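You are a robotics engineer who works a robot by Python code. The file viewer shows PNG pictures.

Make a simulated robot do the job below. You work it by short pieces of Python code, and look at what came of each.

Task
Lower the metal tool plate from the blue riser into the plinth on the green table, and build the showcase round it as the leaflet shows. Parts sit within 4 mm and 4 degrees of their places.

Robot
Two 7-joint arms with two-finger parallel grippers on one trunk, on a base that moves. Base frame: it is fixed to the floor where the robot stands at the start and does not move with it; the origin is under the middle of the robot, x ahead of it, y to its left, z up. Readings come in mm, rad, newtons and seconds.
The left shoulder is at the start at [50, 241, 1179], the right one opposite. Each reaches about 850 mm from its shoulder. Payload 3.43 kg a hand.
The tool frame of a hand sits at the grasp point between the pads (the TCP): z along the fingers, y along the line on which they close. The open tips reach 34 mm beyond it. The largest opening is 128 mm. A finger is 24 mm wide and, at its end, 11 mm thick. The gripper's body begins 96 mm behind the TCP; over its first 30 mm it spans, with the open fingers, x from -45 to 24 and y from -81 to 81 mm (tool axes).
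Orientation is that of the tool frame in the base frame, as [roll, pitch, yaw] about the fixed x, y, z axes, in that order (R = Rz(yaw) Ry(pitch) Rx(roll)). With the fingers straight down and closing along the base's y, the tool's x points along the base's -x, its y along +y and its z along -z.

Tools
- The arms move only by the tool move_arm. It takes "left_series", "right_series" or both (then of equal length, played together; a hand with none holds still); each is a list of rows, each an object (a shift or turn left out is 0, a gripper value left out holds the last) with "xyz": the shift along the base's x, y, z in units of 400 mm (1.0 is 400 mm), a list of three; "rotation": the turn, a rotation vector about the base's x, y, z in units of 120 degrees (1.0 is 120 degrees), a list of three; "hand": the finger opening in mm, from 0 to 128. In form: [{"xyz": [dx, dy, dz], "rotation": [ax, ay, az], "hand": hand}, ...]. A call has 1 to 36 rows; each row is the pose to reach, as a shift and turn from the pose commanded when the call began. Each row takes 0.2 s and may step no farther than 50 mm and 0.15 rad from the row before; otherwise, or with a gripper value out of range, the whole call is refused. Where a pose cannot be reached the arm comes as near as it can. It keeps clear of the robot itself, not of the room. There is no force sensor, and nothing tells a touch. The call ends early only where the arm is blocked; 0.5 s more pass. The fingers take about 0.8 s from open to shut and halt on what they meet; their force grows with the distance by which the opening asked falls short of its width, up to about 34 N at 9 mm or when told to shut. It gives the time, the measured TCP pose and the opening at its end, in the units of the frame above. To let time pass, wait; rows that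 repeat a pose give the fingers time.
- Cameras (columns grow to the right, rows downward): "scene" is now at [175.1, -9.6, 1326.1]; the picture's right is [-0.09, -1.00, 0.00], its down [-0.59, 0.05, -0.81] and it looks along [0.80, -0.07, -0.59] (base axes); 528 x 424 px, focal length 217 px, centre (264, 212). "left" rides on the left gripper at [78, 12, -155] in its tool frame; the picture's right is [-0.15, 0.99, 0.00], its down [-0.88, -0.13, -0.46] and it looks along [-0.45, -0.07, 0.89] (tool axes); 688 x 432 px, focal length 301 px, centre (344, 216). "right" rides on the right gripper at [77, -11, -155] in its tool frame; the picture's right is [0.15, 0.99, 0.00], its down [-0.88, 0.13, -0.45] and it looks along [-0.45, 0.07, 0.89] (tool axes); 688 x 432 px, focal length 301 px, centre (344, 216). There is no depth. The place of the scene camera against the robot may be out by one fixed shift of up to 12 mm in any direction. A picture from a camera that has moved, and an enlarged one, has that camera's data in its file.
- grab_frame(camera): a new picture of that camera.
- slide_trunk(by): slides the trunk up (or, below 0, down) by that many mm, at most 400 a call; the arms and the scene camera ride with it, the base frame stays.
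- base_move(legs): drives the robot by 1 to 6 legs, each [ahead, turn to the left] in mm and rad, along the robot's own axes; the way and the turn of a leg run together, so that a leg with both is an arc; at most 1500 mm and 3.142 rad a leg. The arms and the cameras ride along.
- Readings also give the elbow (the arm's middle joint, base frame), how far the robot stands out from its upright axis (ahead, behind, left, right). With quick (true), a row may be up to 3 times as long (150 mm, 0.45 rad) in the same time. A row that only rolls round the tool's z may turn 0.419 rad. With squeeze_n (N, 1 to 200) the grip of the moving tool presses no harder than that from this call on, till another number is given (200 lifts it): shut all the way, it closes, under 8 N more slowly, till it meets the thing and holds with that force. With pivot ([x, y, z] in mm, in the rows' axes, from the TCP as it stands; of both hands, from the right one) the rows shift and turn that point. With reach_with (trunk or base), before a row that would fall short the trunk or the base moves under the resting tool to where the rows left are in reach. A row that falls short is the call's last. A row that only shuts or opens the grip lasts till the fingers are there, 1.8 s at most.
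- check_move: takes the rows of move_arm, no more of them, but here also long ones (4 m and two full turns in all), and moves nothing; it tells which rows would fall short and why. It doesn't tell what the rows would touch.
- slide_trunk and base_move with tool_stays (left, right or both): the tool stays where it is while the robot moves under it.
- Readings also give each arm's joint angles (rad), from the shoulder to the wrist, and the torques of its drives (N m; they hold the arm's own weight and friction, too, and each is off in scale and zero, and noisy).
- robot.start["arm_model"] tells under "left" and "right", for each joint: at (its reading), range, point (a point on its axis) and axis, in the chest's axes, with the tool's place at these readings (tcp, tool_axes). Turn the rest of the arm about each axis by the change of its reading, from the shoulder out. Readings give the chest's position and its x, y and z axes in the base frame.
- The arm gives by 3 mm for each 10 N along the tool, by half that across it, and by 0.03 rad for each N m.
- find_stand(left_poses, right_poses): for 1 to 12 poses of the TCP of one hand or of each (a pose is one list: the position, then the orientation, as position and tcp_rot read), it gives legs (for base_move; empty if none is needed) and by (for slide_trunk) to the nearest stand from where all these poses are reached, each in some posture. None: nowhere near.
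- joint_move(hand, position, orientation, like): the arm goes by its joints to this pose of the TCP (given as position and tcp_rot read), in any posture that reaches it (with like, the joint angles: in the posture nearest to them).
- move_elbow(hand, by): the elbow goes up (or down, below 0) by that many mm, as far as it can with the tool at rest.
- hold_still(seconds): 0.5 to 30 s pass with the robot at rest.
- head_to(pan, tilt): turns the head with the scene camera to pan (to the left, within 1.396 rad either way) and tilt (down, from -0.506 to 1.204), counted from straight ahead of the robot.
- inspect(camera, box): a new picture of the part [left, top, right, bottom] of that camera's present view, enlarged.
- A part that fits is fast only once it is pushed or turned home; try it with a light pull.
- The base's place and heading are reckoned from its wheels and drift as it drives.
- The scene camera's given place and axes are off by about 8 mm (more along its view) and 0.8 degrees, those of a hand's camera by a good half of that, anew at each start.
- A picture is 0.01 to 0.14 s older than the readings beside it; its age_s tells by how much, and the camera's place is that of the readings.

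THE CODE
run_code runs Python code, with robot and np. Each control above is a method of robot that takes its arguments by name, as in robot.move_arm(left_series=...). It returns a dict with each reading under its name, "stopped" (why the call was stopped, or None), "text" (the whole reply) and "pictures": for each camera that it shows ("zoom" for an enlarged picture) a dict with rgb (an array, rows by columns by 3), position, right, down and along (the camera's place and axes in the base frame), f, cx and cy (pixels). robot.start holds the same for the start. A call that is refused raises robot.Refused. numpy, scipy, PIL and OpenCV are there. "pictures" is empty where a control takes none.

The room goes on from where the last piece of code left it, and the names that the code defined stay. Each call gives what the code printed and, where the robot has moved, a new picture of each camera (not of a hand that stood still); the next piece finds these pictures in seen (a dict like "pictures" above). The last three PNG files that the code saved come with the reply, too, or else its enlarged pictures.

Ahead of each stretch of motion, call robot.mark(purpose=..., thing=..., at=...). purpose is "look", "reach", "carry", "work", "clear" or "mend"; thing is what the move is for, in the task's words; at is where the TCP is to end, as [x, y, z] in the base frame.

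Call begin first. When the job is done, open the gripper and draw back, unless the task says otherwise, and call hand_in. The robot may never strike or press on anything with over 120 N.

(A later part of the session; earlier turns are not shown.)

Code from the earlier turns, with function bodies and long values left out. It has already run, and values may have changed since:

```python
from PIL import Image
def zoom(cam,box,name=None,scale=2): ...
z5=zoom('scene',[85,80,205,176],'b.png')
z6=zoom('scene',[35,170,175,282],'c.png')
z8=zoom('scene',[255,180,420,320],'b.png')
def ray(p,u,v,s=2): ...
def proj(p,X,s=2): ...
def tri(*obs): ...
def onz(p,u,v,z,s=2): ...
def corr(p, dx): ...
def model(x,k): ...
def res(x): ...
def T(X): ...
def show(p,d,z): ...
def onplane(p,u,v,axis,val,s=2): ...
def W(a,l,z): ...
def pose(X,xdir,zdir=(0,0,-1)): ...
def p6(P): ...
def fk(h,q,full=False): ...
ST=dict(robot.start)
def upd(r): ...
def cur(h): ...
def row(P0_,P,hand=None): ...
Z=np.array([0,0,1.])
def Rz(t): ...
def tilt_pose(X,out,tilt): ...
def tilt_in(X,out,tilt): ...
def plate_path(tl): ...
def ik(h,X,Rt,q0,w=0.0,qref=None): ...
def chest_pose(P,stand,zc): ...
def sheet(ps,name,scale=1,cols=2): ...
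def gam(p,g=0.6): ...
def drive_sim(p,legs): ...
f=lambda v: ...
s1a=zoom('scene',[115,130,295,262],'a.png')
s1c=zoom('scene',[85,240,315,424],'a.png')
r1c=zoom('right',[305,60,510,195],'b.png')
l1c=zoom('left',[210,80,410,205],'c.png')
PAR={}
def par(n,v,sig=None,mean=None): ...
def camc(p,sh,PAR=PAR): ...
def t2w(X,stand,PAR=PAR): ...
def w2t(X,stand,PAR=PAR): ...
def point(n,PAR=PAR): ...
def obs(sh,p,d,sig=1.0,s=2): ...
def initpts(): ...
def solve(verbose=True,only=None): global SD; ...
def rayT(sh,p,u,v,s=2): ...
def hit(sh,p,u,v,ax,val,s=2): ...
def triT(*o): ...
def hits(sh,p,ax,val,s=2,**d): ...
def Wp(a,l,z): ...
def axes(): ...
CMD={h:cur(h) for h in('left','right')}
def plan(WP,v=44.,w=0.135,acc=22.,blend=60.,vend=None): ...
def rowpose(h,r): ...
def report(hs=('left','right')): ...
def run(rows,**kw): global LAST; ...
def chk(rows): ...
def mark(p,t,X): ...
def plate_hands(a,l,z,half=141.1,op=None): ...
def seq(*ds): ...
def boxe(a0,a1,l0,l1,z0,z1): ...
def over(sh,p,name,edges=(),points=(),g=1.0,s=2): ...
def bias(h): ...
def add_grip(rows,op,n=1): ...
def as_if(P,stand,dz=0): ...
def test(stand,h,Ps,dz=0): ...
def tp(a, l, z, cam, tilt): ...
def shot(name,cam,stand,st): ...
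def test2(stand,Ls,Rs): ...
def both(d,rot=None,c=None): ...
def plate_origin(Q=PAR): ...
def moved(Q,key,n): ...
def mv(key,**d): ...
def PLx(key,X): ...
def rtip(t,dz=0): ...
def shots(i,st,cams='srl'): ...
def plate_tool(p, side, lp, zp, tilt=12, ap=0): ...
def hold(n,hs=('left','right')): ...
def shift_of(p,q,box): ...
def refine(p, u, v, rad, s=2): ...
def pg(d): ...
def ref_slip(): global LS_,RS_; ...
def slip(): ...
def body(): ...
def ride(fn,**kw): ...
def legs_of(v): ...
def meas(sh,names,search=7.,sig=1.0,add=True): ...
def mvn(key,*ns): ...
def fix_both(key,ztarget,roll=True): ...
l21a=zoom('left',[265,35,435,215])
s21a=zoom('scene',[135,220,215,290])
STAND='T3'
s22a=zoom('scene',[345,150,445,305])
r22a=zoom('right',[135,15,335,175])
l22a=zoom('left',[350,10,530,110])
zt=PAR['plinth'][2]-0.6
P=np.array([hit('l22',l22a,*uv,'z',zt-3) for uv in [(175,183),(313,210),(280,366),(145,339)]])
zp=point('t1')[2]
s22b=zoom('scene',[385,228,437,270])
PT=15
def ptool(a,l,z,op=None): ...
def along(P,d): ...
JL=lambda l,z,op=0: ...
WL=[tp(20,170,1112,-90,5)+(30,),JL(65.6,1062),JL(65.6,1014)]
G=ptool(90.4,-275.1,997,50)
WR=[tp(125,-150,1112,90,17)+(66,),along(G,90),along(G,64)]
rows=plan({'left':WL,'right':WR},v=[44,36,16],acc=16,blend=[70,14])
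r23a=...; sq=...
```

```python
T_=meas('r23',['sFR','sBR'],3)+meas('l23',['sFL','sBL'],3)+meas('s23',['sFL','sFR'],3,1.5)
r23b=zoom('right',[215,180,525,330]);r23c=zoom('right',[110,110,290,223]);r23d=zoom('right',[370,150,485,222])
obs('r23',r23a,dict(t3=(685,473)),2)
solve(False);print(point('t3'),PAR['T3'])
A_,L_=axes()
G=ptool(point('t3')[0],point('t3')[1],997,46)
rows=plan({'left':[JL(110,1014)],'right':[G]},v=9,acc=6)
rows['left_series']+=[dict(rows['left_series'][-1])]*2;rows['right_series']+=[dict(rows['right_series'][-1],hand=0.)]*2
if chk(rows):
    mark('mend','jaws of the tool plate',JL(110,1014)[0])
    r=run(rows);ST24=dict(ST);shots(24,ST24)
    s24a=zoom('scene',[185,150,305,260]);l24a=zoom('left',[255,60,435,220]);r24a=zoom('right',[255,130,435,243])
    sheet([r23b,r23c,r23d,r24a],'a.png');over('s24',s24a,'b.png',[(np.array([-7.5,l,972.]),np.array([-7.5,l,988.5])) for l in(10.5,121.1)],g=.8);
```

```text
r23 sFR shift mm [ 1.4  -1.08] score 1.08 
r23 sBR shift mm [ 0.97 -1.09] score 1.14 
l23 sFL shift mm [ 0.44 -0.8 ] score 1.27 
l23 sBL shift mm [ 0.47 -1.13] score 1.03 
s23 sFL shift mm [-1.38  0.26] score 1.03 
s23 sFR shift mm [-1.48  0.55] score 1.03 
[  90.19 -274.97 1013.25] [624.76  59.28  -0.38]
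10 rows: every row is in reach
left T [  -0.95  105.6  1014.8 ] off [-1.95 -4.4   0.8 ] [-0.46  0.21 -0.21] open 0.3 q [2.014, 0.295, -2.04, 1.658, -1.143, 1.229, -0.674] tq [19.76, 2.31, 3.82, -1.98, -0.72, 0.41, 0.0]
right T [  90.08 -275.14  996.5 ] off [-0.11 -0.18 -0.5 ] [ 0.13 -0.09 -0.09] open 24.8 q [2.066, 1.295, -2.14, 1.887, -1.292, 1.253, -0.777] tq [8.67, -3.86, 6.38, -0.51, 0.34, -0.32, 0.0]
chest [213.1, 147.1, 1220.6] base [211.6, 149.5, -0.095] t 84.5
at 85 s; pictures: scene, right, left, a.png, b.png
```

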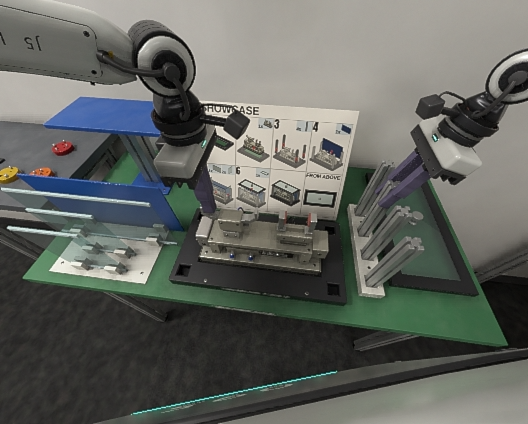

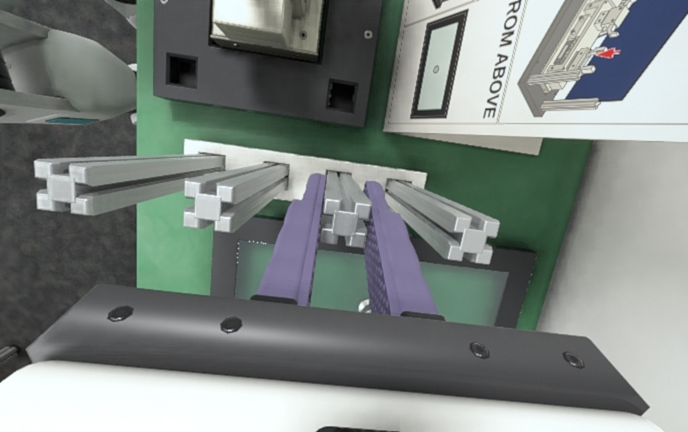

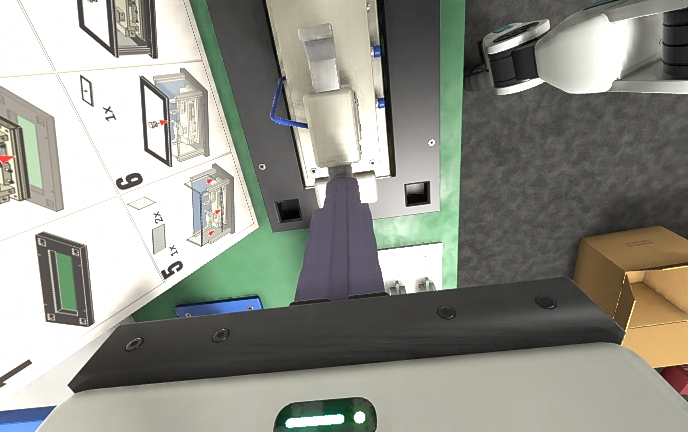

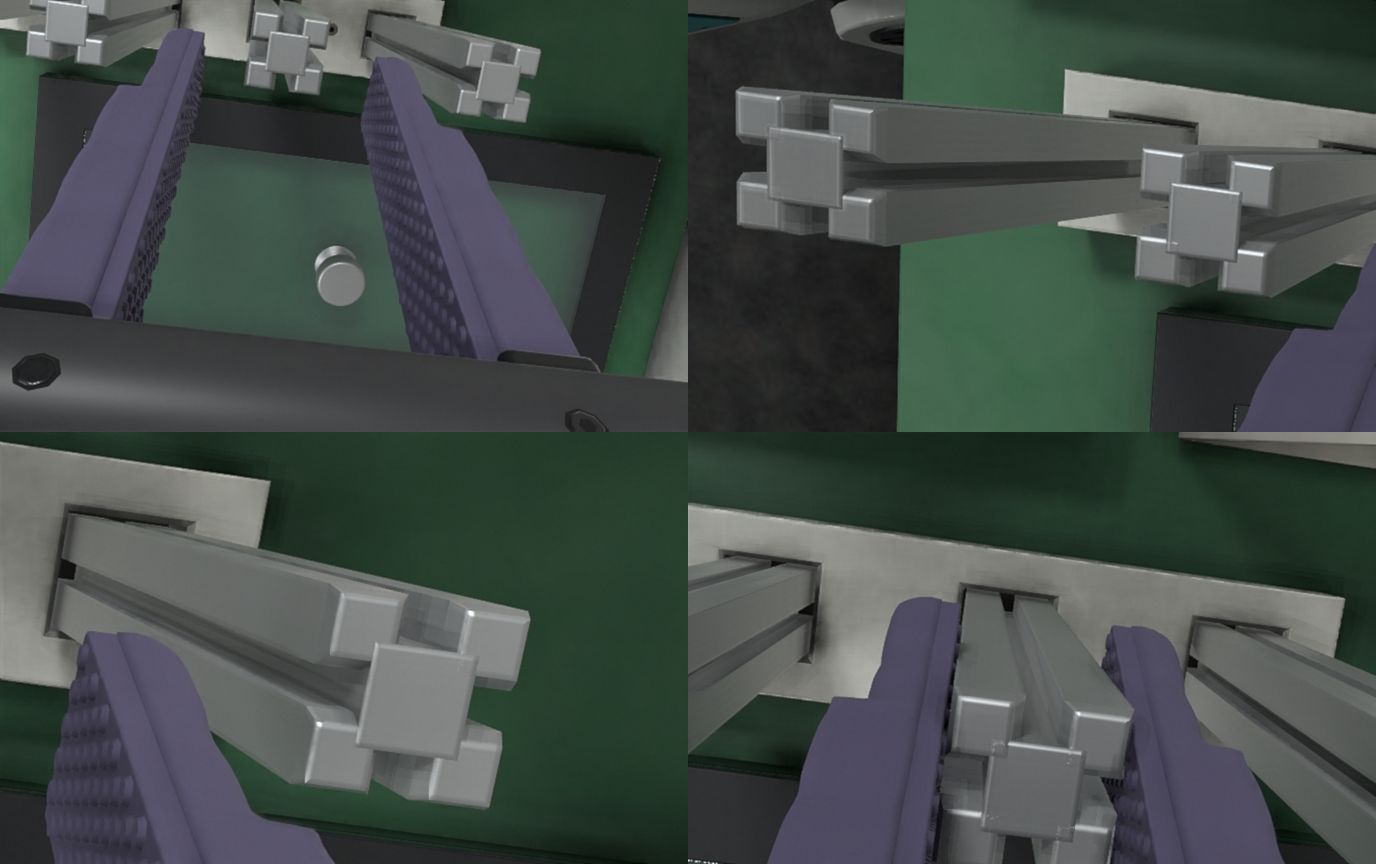

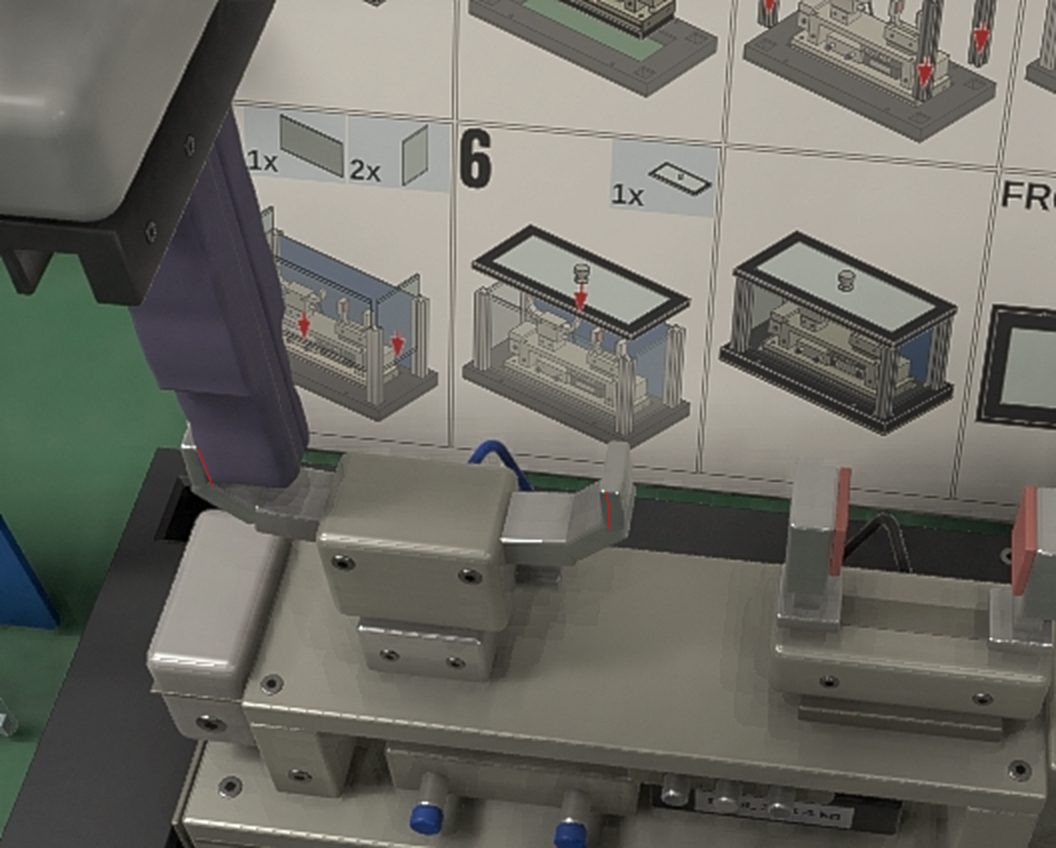

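```python
obs('r23',r23c,dict(t1=(805-688,167),t2=(1205-688,223)),1.5,1);obs('r23',r23d,dict(t4=(416,701-432)),2,1);obs('r23',r23b,dict(knob=(341,283)),1.,1)
solve(False)
for k in('t1','t2','t3','t4','knob'):print(k,point(k),SD['P_'+k])
print('blue top',triT(('s1',s1c,89,376),('s0',z6,205,70),('r1',r1c,1251,808),('l1',l1c,1281,660)),triT(('s1',s1c,979,276),('s0',z6,887,180),('r1',r1c,82,666),('l22',l22a,634,403)))
A_,L_=axes()
def ltool(a,l,z,op=None,cam=-90,tilt=20): return tp(a,l,z,cam,tilt)+(op,)
WL=[JL(113.5,1014),JL(104,1030),JL(125,1085),ltool(25,360,1095,20,tilt=16),ltool(38,432,1060,28),ltool(38,430,1045,28)]
WR=[ptool(90.2,-275,1002),ptool(90.2,-275,1025),ptool(92,-272,1048),ptool(99,-110,1047),ptool(97,150,1045),ptool(82,182,1033)]
rows=plan({'left':WL,'right':WR},v=[6,14,30,44,44,20],acc=14,blend=[1,6,20,60,20])
for r_,q_ in zip(rows['left_series'],rows['right_series']): print(w2t(rowpose('left',r_)[0],STAND).round(),w2t(rowpose('right',q_)[0],STAND).round(),end='; ')
if chk(rows):
    mark('carry','post',Wp(82,182,1000))
    r=run(rows);ST25=dict(ST);shots(25,ST25)
    r25a=zoom('right',[255,130,435,243]);s25a=zoom('scene',[165,150,265,240]);l25a=zoom('left',[200,0,488,230])
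    over('r25',r25a,'a.png',sq(82,182,829.3,15.4),g=.7);over('s25',s25a,'b.png',sq(82,182,829.3,15.4),g=.7);over('l25',l25a,'c.png');
```

```text
t1 [ -50.08 -275.17 1012.87] [0.31 0.3  0.7 ]
t2 [  20.41 -275.09 1013.22] [0.35 0.33 0.76]
t3 [  90.21 -275.04 1013.17] [0.36 0.32 0.79]
t4 [ 160.1  -275.17 1012.72] [0.6  0.38 1.06]
knob [ 152.19 -426.61  846.47] [0.82 0.76 1.28]
blue top (array([ 34.86, 579.3 , 988.99]), array([0.42, 0.51, 0.6 , 0.78])) (array([ 35.67, 231.48, 989.54]), array([0.46, 0.81, 0.13, 1.01]))
[   1.  113. 1015.] [  90. -275. 1003.]; [   1.  108. 1024.] [  90. -275. 1016.]; [   1.  108. 1040.] [  91. -274. 1029.]; [   1.  118. 1067.] [  91. -273. 1041.]; [   3.  146. 1086.] [  93. -257. 1048.]; [   8.  190. 1088.] [  94. -227. 1048.]; [  12.  233. 1090.] [  95. -198. 1048.]; [  16.  276. 1091.] [  96. -168. 1047.]; [  21.  319. 1093.] [  98. -137. 1047.]; [  25.  357. 1092.] [  99.  -94. 1047.]; [  28.  376. 1087.] [  99.  -51. 1047.]; [  30.  388. 1081.] [  98.   -7. 1046.]; [  32.  400. 1075.] [  98.   36. 1046.]; [  34.  413. 1069.] [  98.   80. 1046.]; [  37.  424. 1064.] [  97.  123. 1045.]; [  38.  431. 1057.] [  93.  156. 1042.]; [  38.  430. 1049.] [  86.  174. 1036.]; [  38.  430. 1045.] [  82.  182. 1033.]; 18 rows: every row is in reach
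left T [  36.6   428.75 1045.  ] off [-1.4  -1.25  0.  ] [ 0.18 -0.03  0.32] open 28.2 q [1.792, 0.686, -1.932, 0.766, -0.958, 1.625, -1.805] tq [22.12, -1.86, 3.59, -0.76, 0.3, 0.1, 0.01]
right T [  81.96  181.29 1031.6 ] off [-0.04 -0.71 -1.4 ] [ 0.18 -0.09 -0.09] open 24.8 q [1.806, -0.086, -1.873, 0.963, -1.112, 1.197, -0.314] tq [16.73, 2.04, 5.33, -2.09, 0.1, -0.4, -0.01]
chest [212.7, 148.4, 1220.8] base [211.6, 149.5, -0.095] t 88.9
at 89 s; pictures: scene, right, left, a.png, b.png, c.png
```

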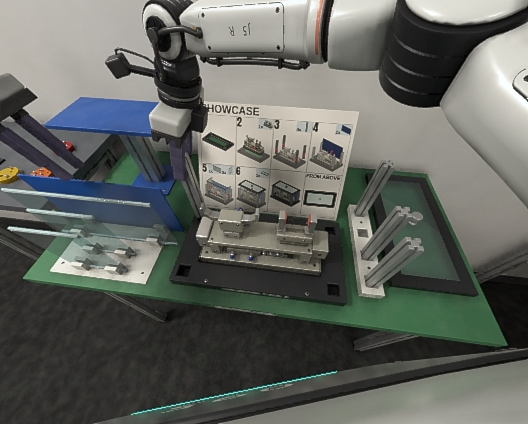

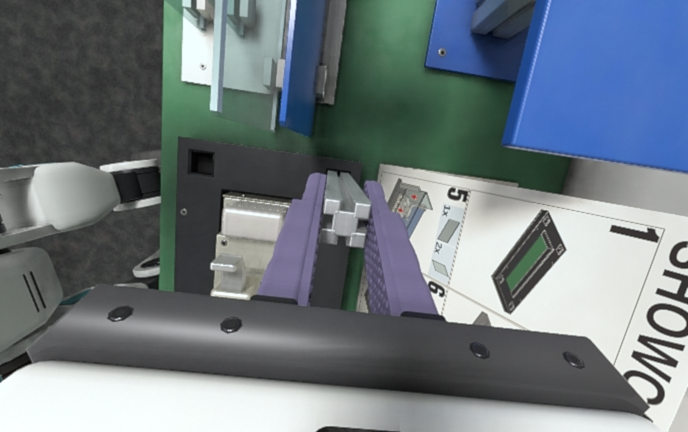

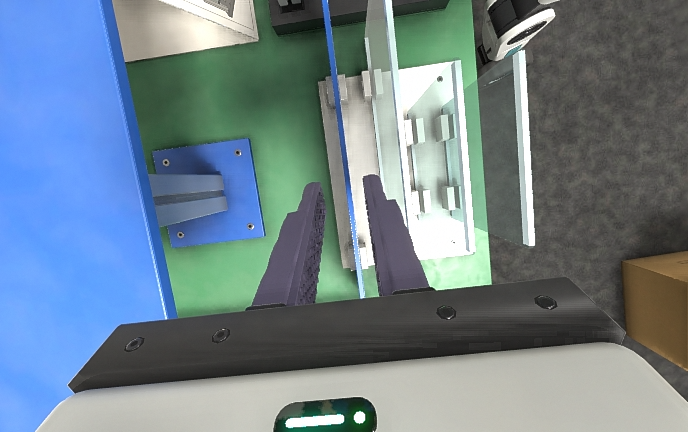

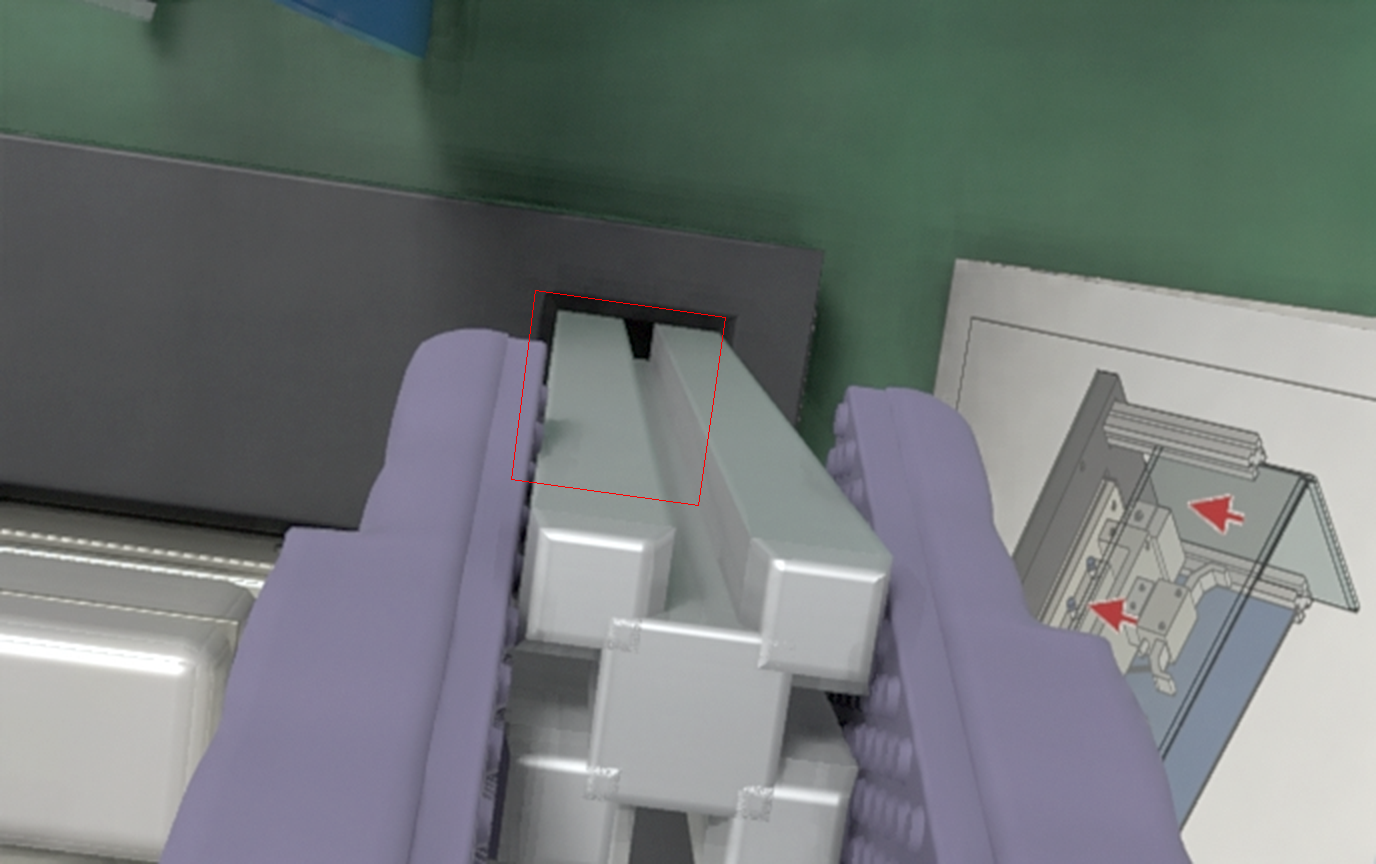

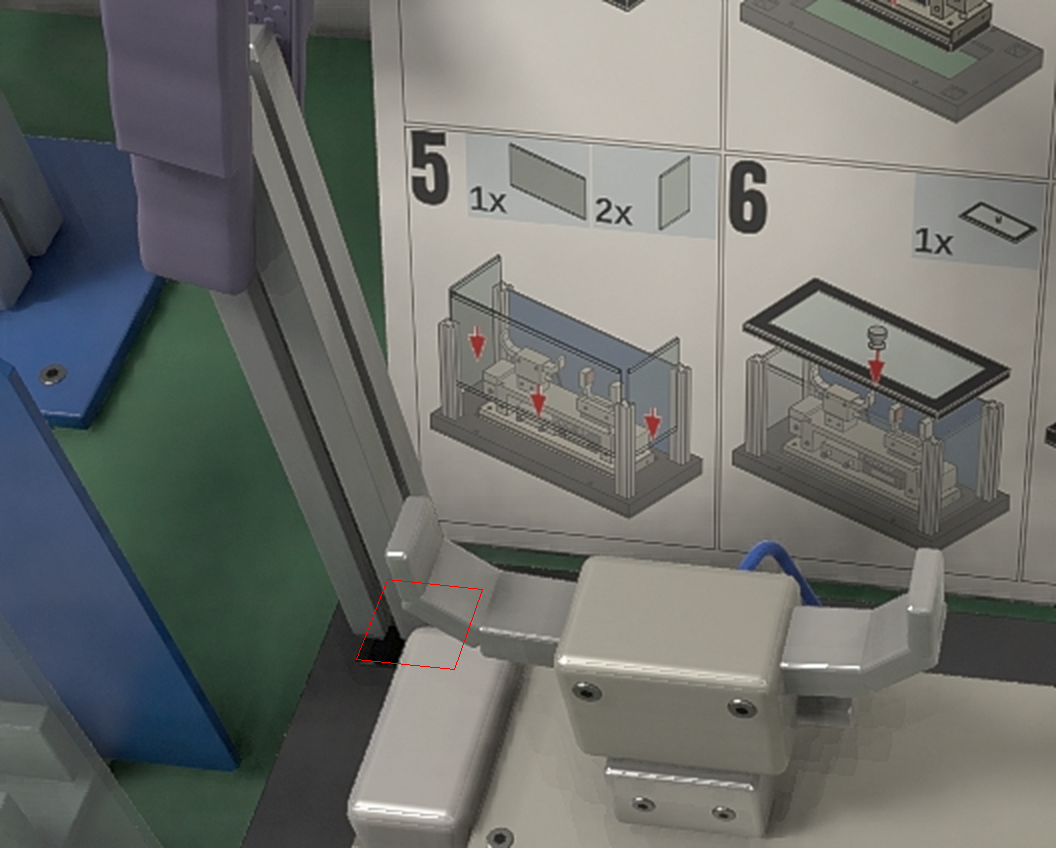

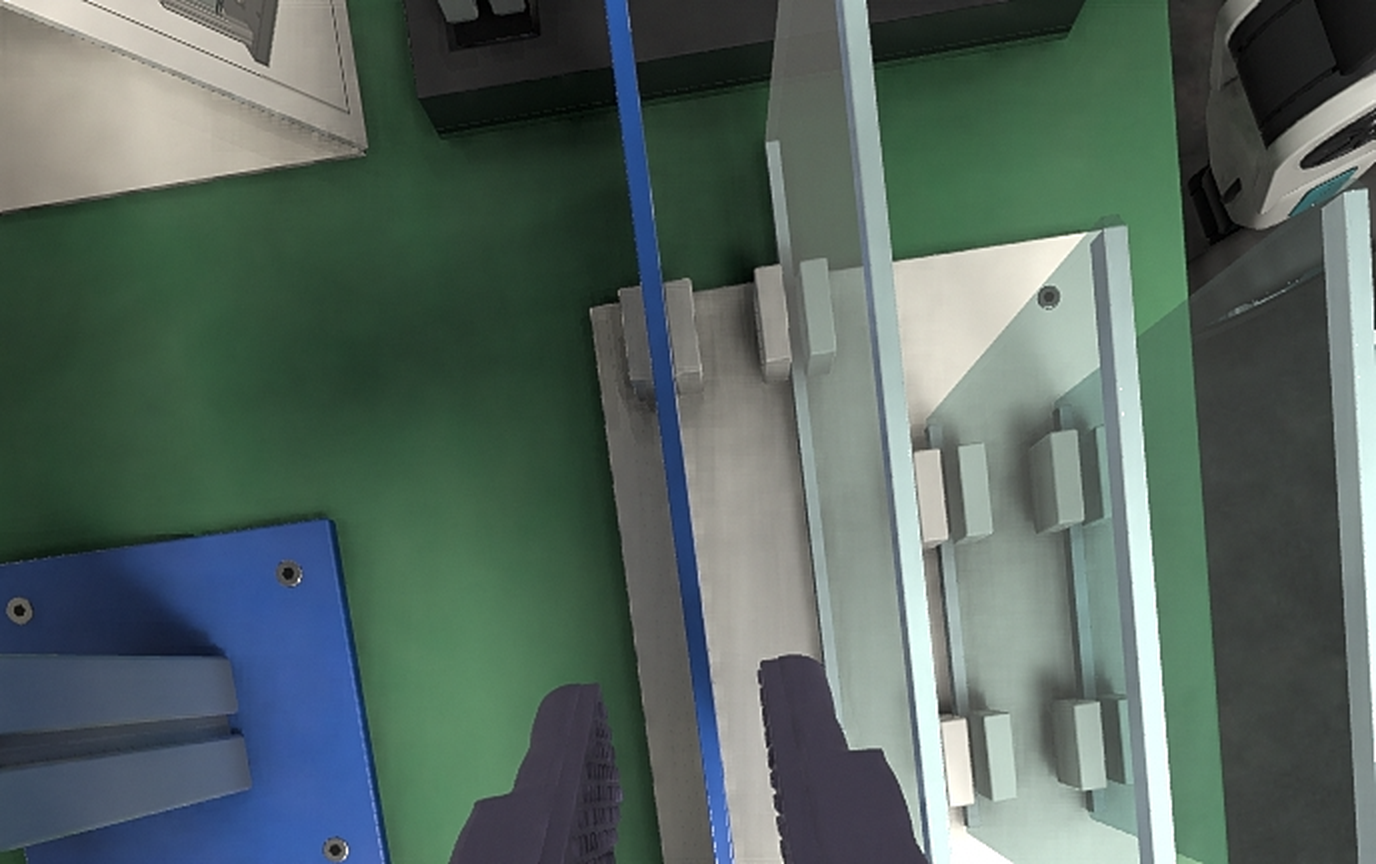

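```python
T_=meas('r25',['sFL','kR','rbFR'],3)+meas('l25',['kR','kL','rbFR','rbFL','rbBR','rbBL'],3)+meas('s25',['sFL','sFR','kR'],3,1.5)
solve(False);print(PAR['n_r25'],PAR['T3'])
l25b=zoom('left',[240,0,355,72]);over('l25',l25b,'a.png',sq(82,182,829.3,15.4),g=.6)
print(triT(('r25',r25a,558,310),('s25',s25a,354,633)))
for z in(838,841):hits('r25',r25a,'z',z,a=(558,310),b=(721,333))
hits('r25',r25a,'z',829.3,a=(545,292),b=(738,317))
hits('r25',r25a,'z',1048.3,top=(688,716))
```

```text
r25 sFL shift mm [ 1.25 -0.12] score 0.89 
r25 kR shift mm [1.09 0.22] score 1.20 
r25 rbFR shift mm [1.64 0.37] score 0.72 
l25 kR shift mm [0.2 1.5] score 0.30 
l25 kL shift mm [0.61 1.45] score 1.19 
l25 rbFR shift mm [0.22 0.77] score 0.68 
l25 rbFL shift mm [0.73 0.76] score 0.66 
l25 rbBR shift mm [-0.14  0.93] score 0.86 
l25 rbBL shift mm [0.4  0.68] score 0.81 
s25 sFL shift mm [-1.13  0.46] score 1.06 
s25 sFR shift mm [-1.17  0.7 ] score 0.97 
s25 kR shift mm [-1.15  0.64] score 1.07 
[-0.56 -0.31  0.43 -0.   -0.    0.  ] [625.05  59.37  -0.38]
(array([ 69.22, 195.55, 841.51]), array([0.12, 0.12]))
   a [ 69.14 195.41 838.  ]
   b [ 94.91 195.39 838.  ]
   a [ 69.14 195.61 841.  ]
   b [ 94.7  195.59 841.  ]
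   a [ 66.71 197.37 829.3 ]
   b [ 97.86 197.71 829.3 ]
   top [  81.76  183.34 1048.3 ]
at 89 s; pictures: a.png
```

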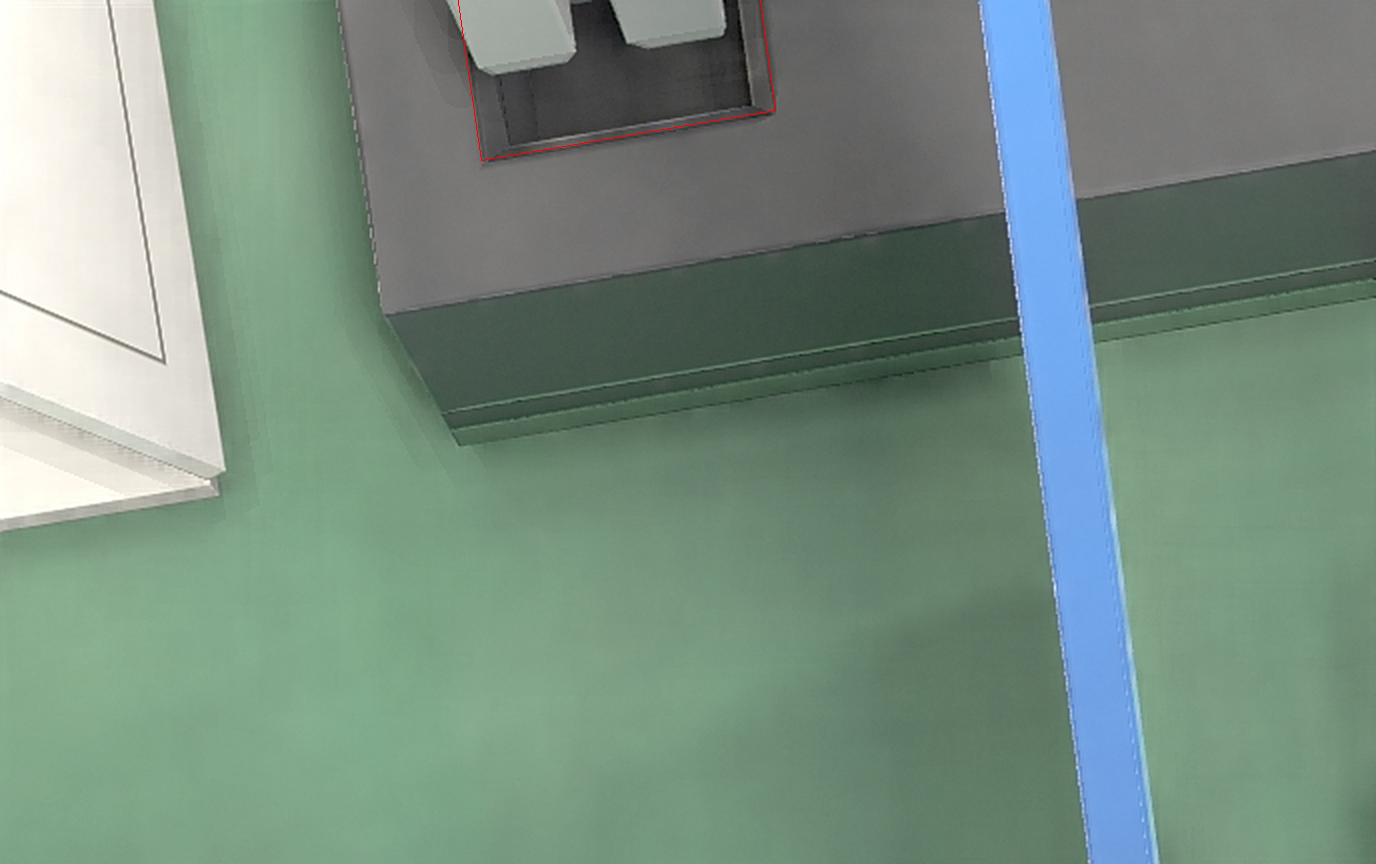

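```python
A_,L_=axes()
def rel(h,da=0,dl=0,dz=0,op=None,yaw=0): return (CMD[h][0]+A_*da+L_*dl+Z*dz,Rz(np.radians(yaw))@CMD[h][1],op)
rows=plan({'right':[rel('right',0.3,-0.9,-6),rel('right',0.3,-0.9,-40)]},v=[6,7],acc=6,blend=2)
mark('carry','post',Wp(82,182,997))
r=run(rows);ST26=dict(ST);shots(26,ST26)
r26a=zoom('right',[255,130,435,243]);l26b=zoom('left',[240,0,355,72]);sheet([gam(r25a,.7),gam(r26a,.7),gam(l25b,.6),gam(l26b,.6)],'a.png')
print(shift_of(r25a,r26a,(290,305,400,410)))
```

```text
right T [  82.29  180.37 1001.2 ] off [ 0.31 -0.62  8.2 ] [ 0.18 -0.09 -0.21] open 24.8 q [1.752, -0.086, -1.897, 0.97, -1.143, 1.145, -0.312] tq [9.39, -0.3, 1.66, -0.62, -0.18, 0.05, -0.03]
chest [212.7, 146.8, 1223.3] base [211.6, 149.5, -0.095] t 90.5
[-0.    0.02  0.99]
at 91 s; pictures: scene, right, a.png
```

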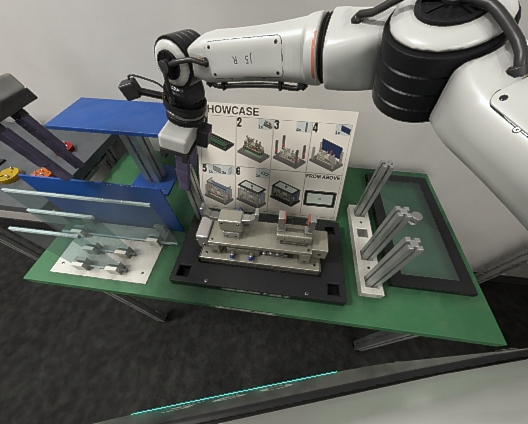

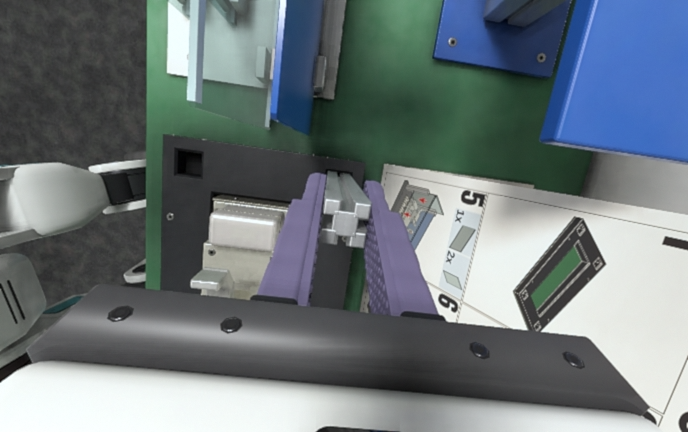

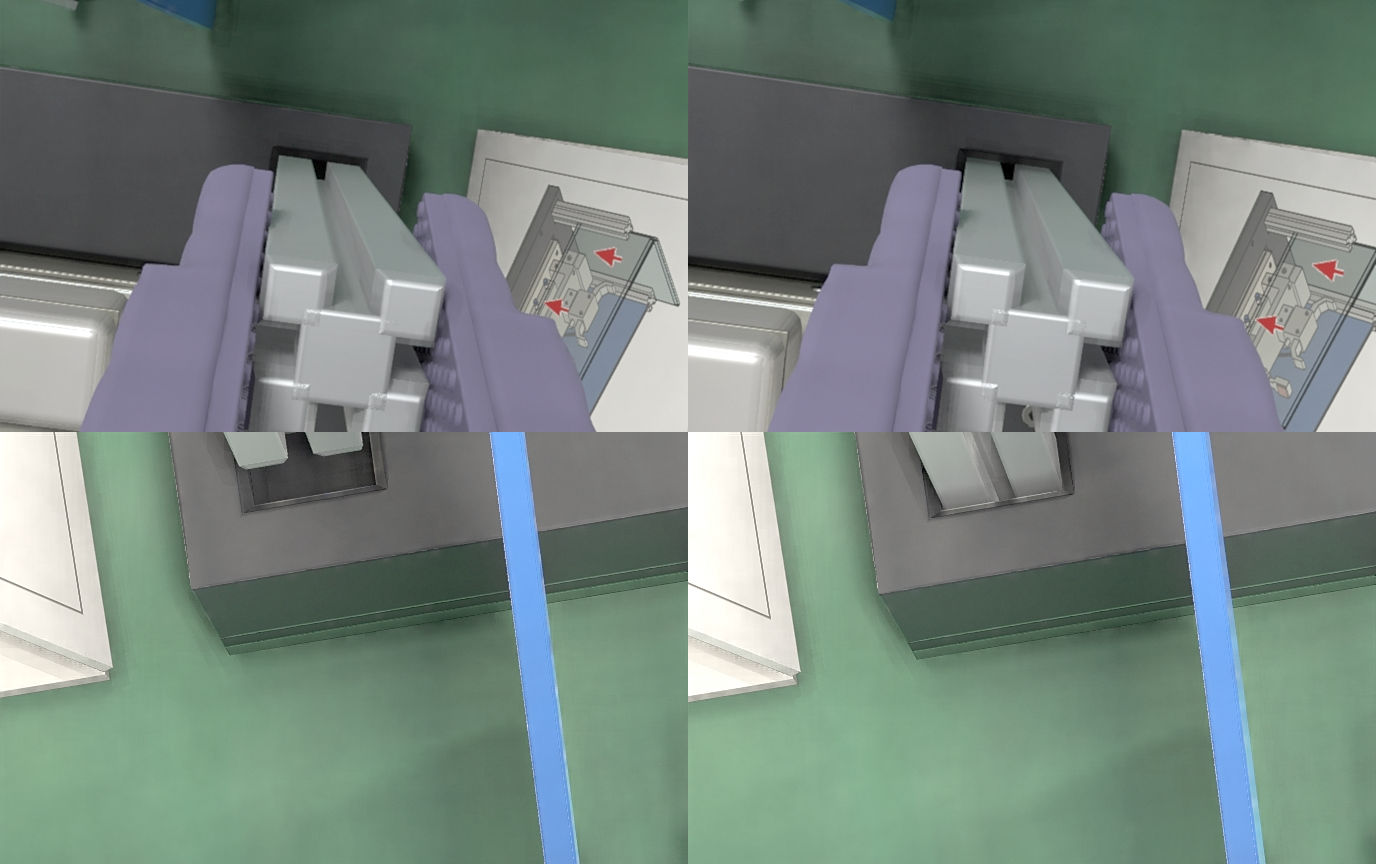

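```python
T_=meas('r26',['sFL','rbFR','rbBR'],3);solve(False)
r26b=zoom('right',[132,126,247,198])
def sock(a,l,z): return sq(a,l,z,12.8)
over('r26',r26b,'a.png',[e+((255,0,0),) for e in sock(-82,182,809.3)]+[e+((0,255,0),) for e in sock(-82,182,826.3)],g=.4)
over('l22',l22a,'b.png',[e+((255,0,0),) for e in sock(-82,182,809.3)+sock(82,182,809.3)],g=.55)
over('r26',r26b,'c.png',g=.4);
```

```text
r26 sFL shift mm [-0.04 -0.33] score 0.87 
r26 rbFR shift mm [-0.01  0.01] score 0.72 
r26 rbBR shift mm [-0.02  0.13] score 0.96
at 91 s; pictures: a.png, b.png, c.png
```

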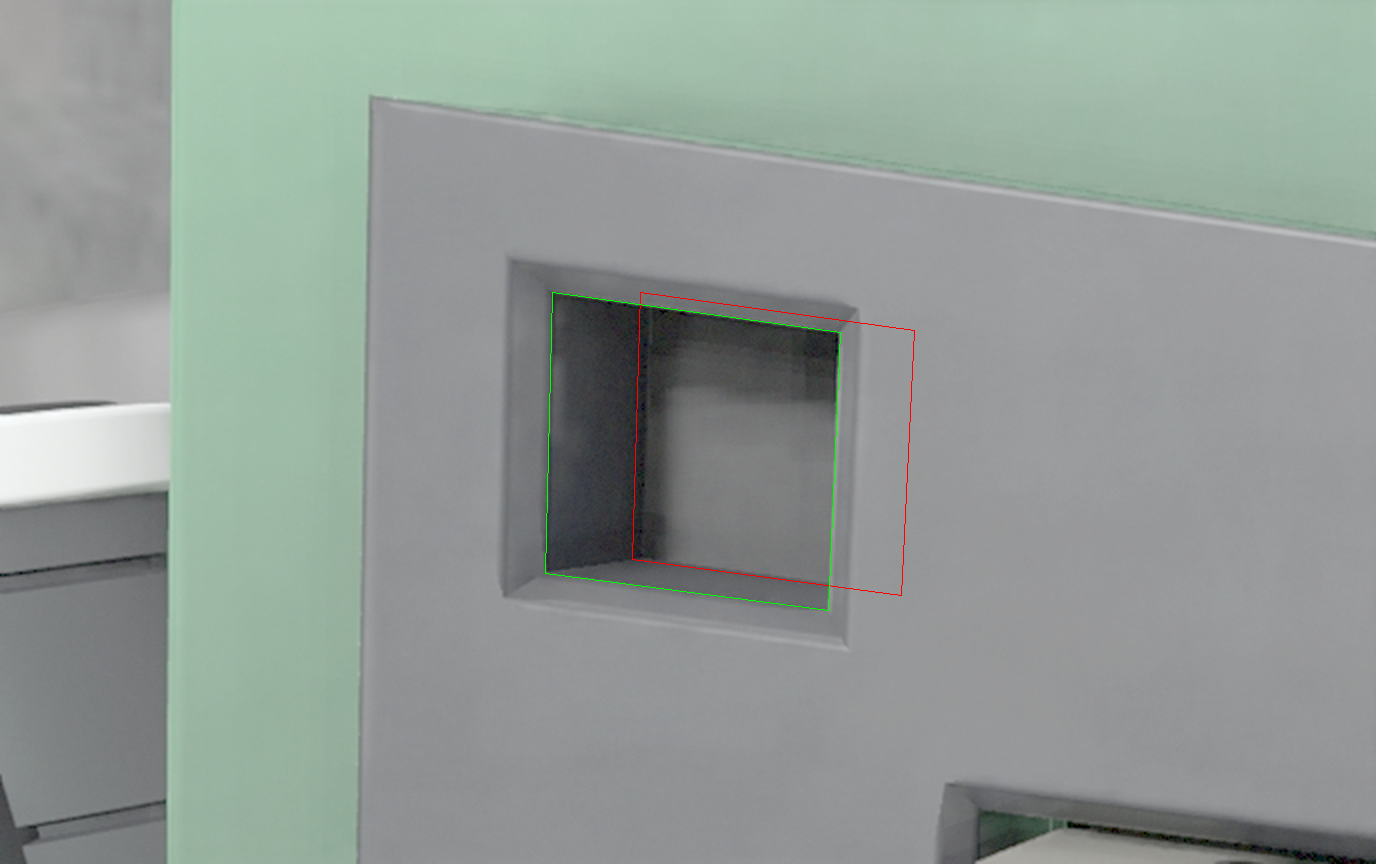

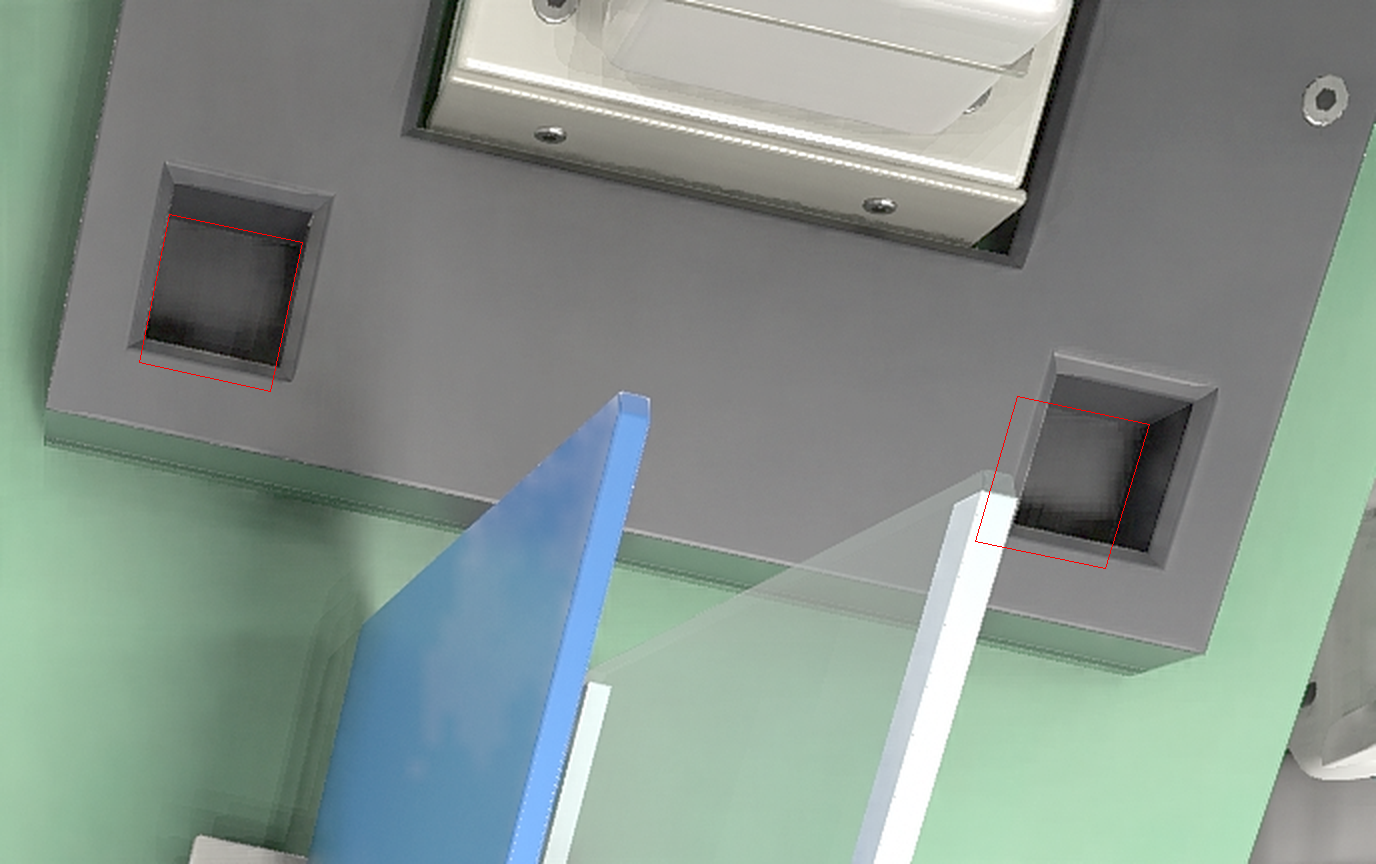

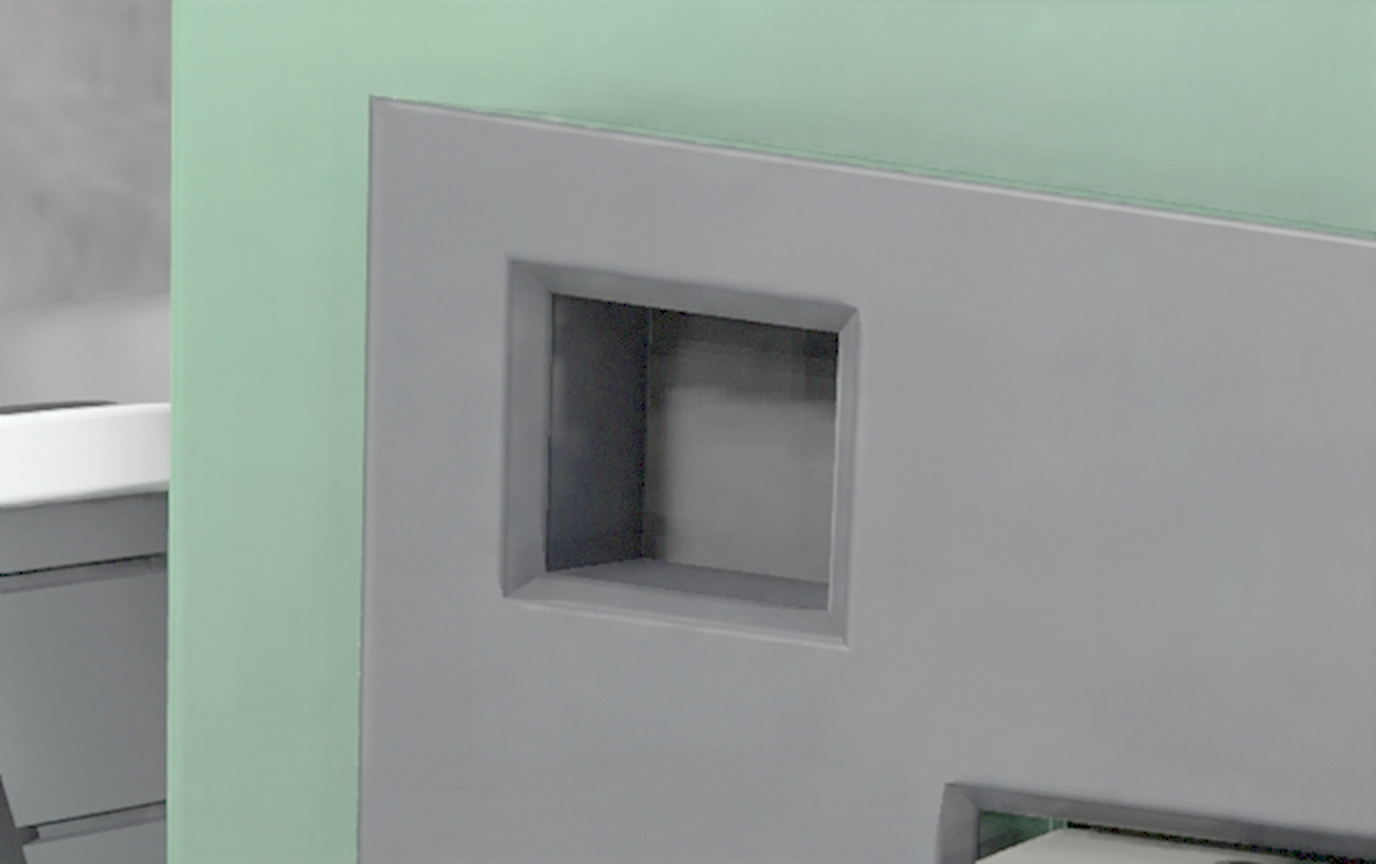

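```python
def post_shift(ref,box=(290,305,400,410)):
    p=zoom('right',[255,130,435,243]);print('post in hand',shift_of(ref,p,box));return p
mark('work','post',Wp(82,182,1000))
r=run(plan({'right':[rel('right',dz=-5)]},v=3,acc=3));post_shift(r25a)
ST27=dict(ST);shots(27,ST27,'r');meas('r27',['sFL','rbFR','rbBR'],3);solve(False);print(PAR['n_r27'],PAR['n_r26'])
r=run(plan({'right':[rel('right',dz=18)]},v=6,acc=4));post_shift(r25a)
ST28=dict(ST);shots(28,ST28,'r');meas('r28',['sFL','rbFR','rbBR'],3);solve(False);print(PAR['n_r28'])
```

```text
right T [  82.23  180.25 1001.1 ] off [ 0.26 -0.75 13.1 ] [ 0.41 -0.09 -0.04] open 24.8 q [1.773, -0.087, -1.925, 0.972, -1.103, 1.133, -0.321] tq [5.79, 0.56, -0.71, 0.31, -0.51, 0.37, -0.03]
chest [211.8, 148.8, 1218.9] base [211.6, 149.5, -0.095] t 91.3
post in hand [ 0.03 -0.16  0.98]
r27 sFL shift mm [-1.64 -1.25] score 0.86 
r27 rbFR shift mm [-1.23 -0.35] score 0.75 
r27 rbBR shift mm [-1.28 -0.31] score 0.91 
[ 0.49 -0.37  0.59  0.    0.    0.  ] [-0.08 -0.06  0.05  0.   -0.    0.  ]
right T [  81.35  181.5  1005.1 ] off [-0.77  0.45 -0.9 ] [ 0.3  -0.09  0.02] open 24.8 q [1.785, -0.084, -1.918, 0.979, -1.103, 1.141, -0.318] tq [17.13, 1.75, 4.81, -2.14, 0.02, -0.03, -0.05]
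chest [213.7, 148.8, 1217.2] base [211.6, 149.5, -0.095] t 92.6
post in hand [ 0.04 -0.15  0.98]
r28 sFL shift mm [ 0.21 -0.21] score 0.86 
r28 rbFR shift mm [0.31 0.84] score 0.73 
r28 rbBR shift mm [0.44 1.03] score 0.91 
[-0.21 -0.03  0.53 -0.   -0.    0.  ]
at 93 s; pictures: scene, right, 437_zoom.png, 438_zoom.png, 439_zoom.png
```

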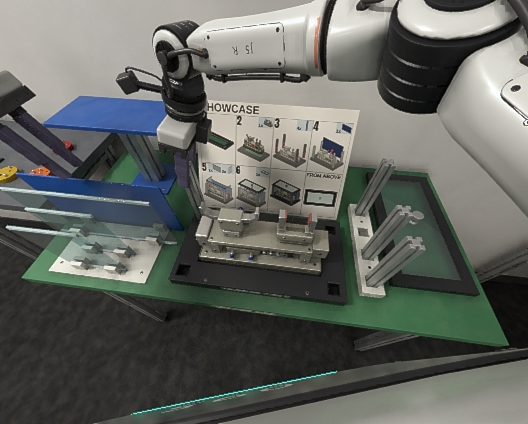

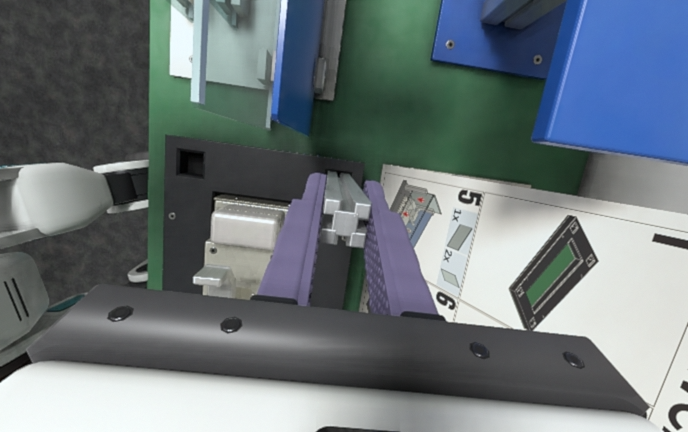

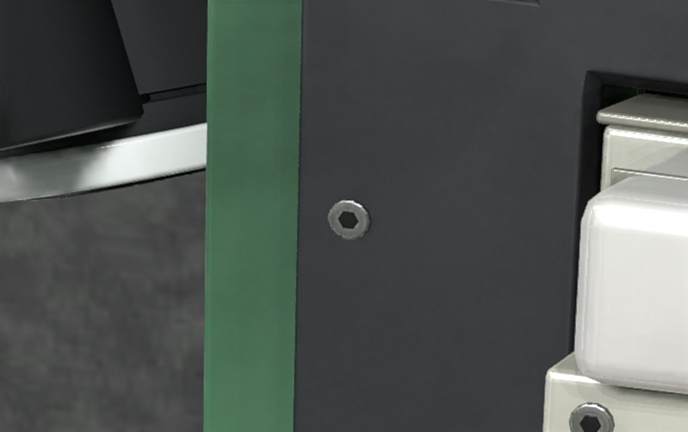

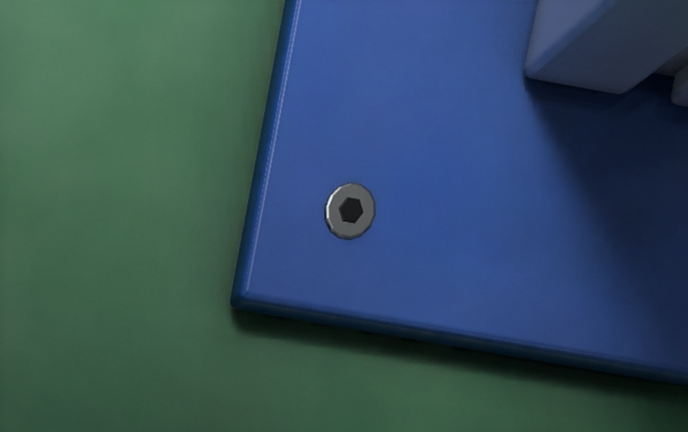

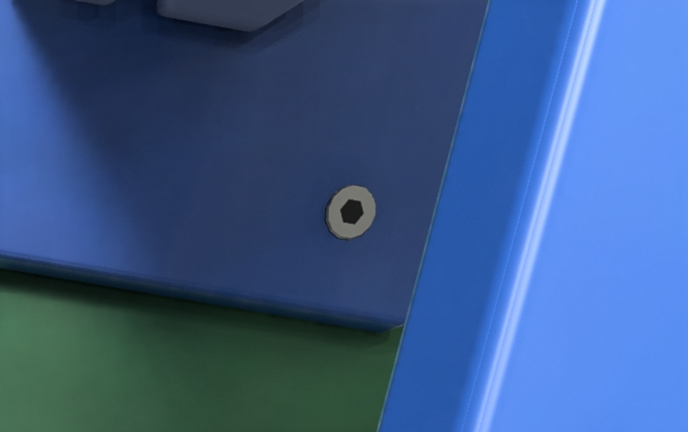

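```python
shots(28,ST28,'s');meas('s28',['sFL','sFR','hF','hB'],3,1.5);solve(False)
s28a=zoom('scene',[340,215,385,251]);over('s28',s28a,'a.png',g=.7)
im=over('l25',l25b,None,g=.7);Image.fromarray(im[:180,420:800]).resize((1330,630),Image.LANCZOS).save('b.png')
print(hit('r26',r26b,647,430,'a',-94.8),hit('r26',r26b,740,571,'l',169.2))
hits('l25',l25b,'l',195.6,a=(478,66),b=(573,51),c=(625,43),d=(726,27));hits('l25',l25b,'l',194.1,a=(495,74),b=(563,64),c=(640,48),d=(720,36))
hits('r25',r25a,'z',1048.3,top=(688,716));print(triT(('s25',s25a,258,27),('r25',r25a,532,790)))
```

```text
s28 sFL shift mm [-0.91  0.44] score 1.02 
s28 sFR shift mm [-0.95  0.63] score 0.98 
s28 hF shift mm [-0.9   0.79] score 1.01 
s28 hB shift mm [-1.19  0.53] score 1.01 
[-94.8  181.67 807.26] [-85.71 169.2  806.87]
   a [ 94.1  195.6  842.33]
   b [ 84.53 195.6  842.14]
   c [ 79.3 195.6 842. ]
   d [ 69.16 195.6  841.81]
   a [ 93.32 194.1  837.82]
   b [ 86.41 194.1  837.56]
   c [ 78.43 194.1  838.04]
   d [ 70.34 194.1  837.77]
   top [  81.8   183.32 1048.3 ]
(array([  76.71,  172.5 , 1055.87]), array([7.85, 7.85]))
at 93 s; pictures: a.png, b.png
```

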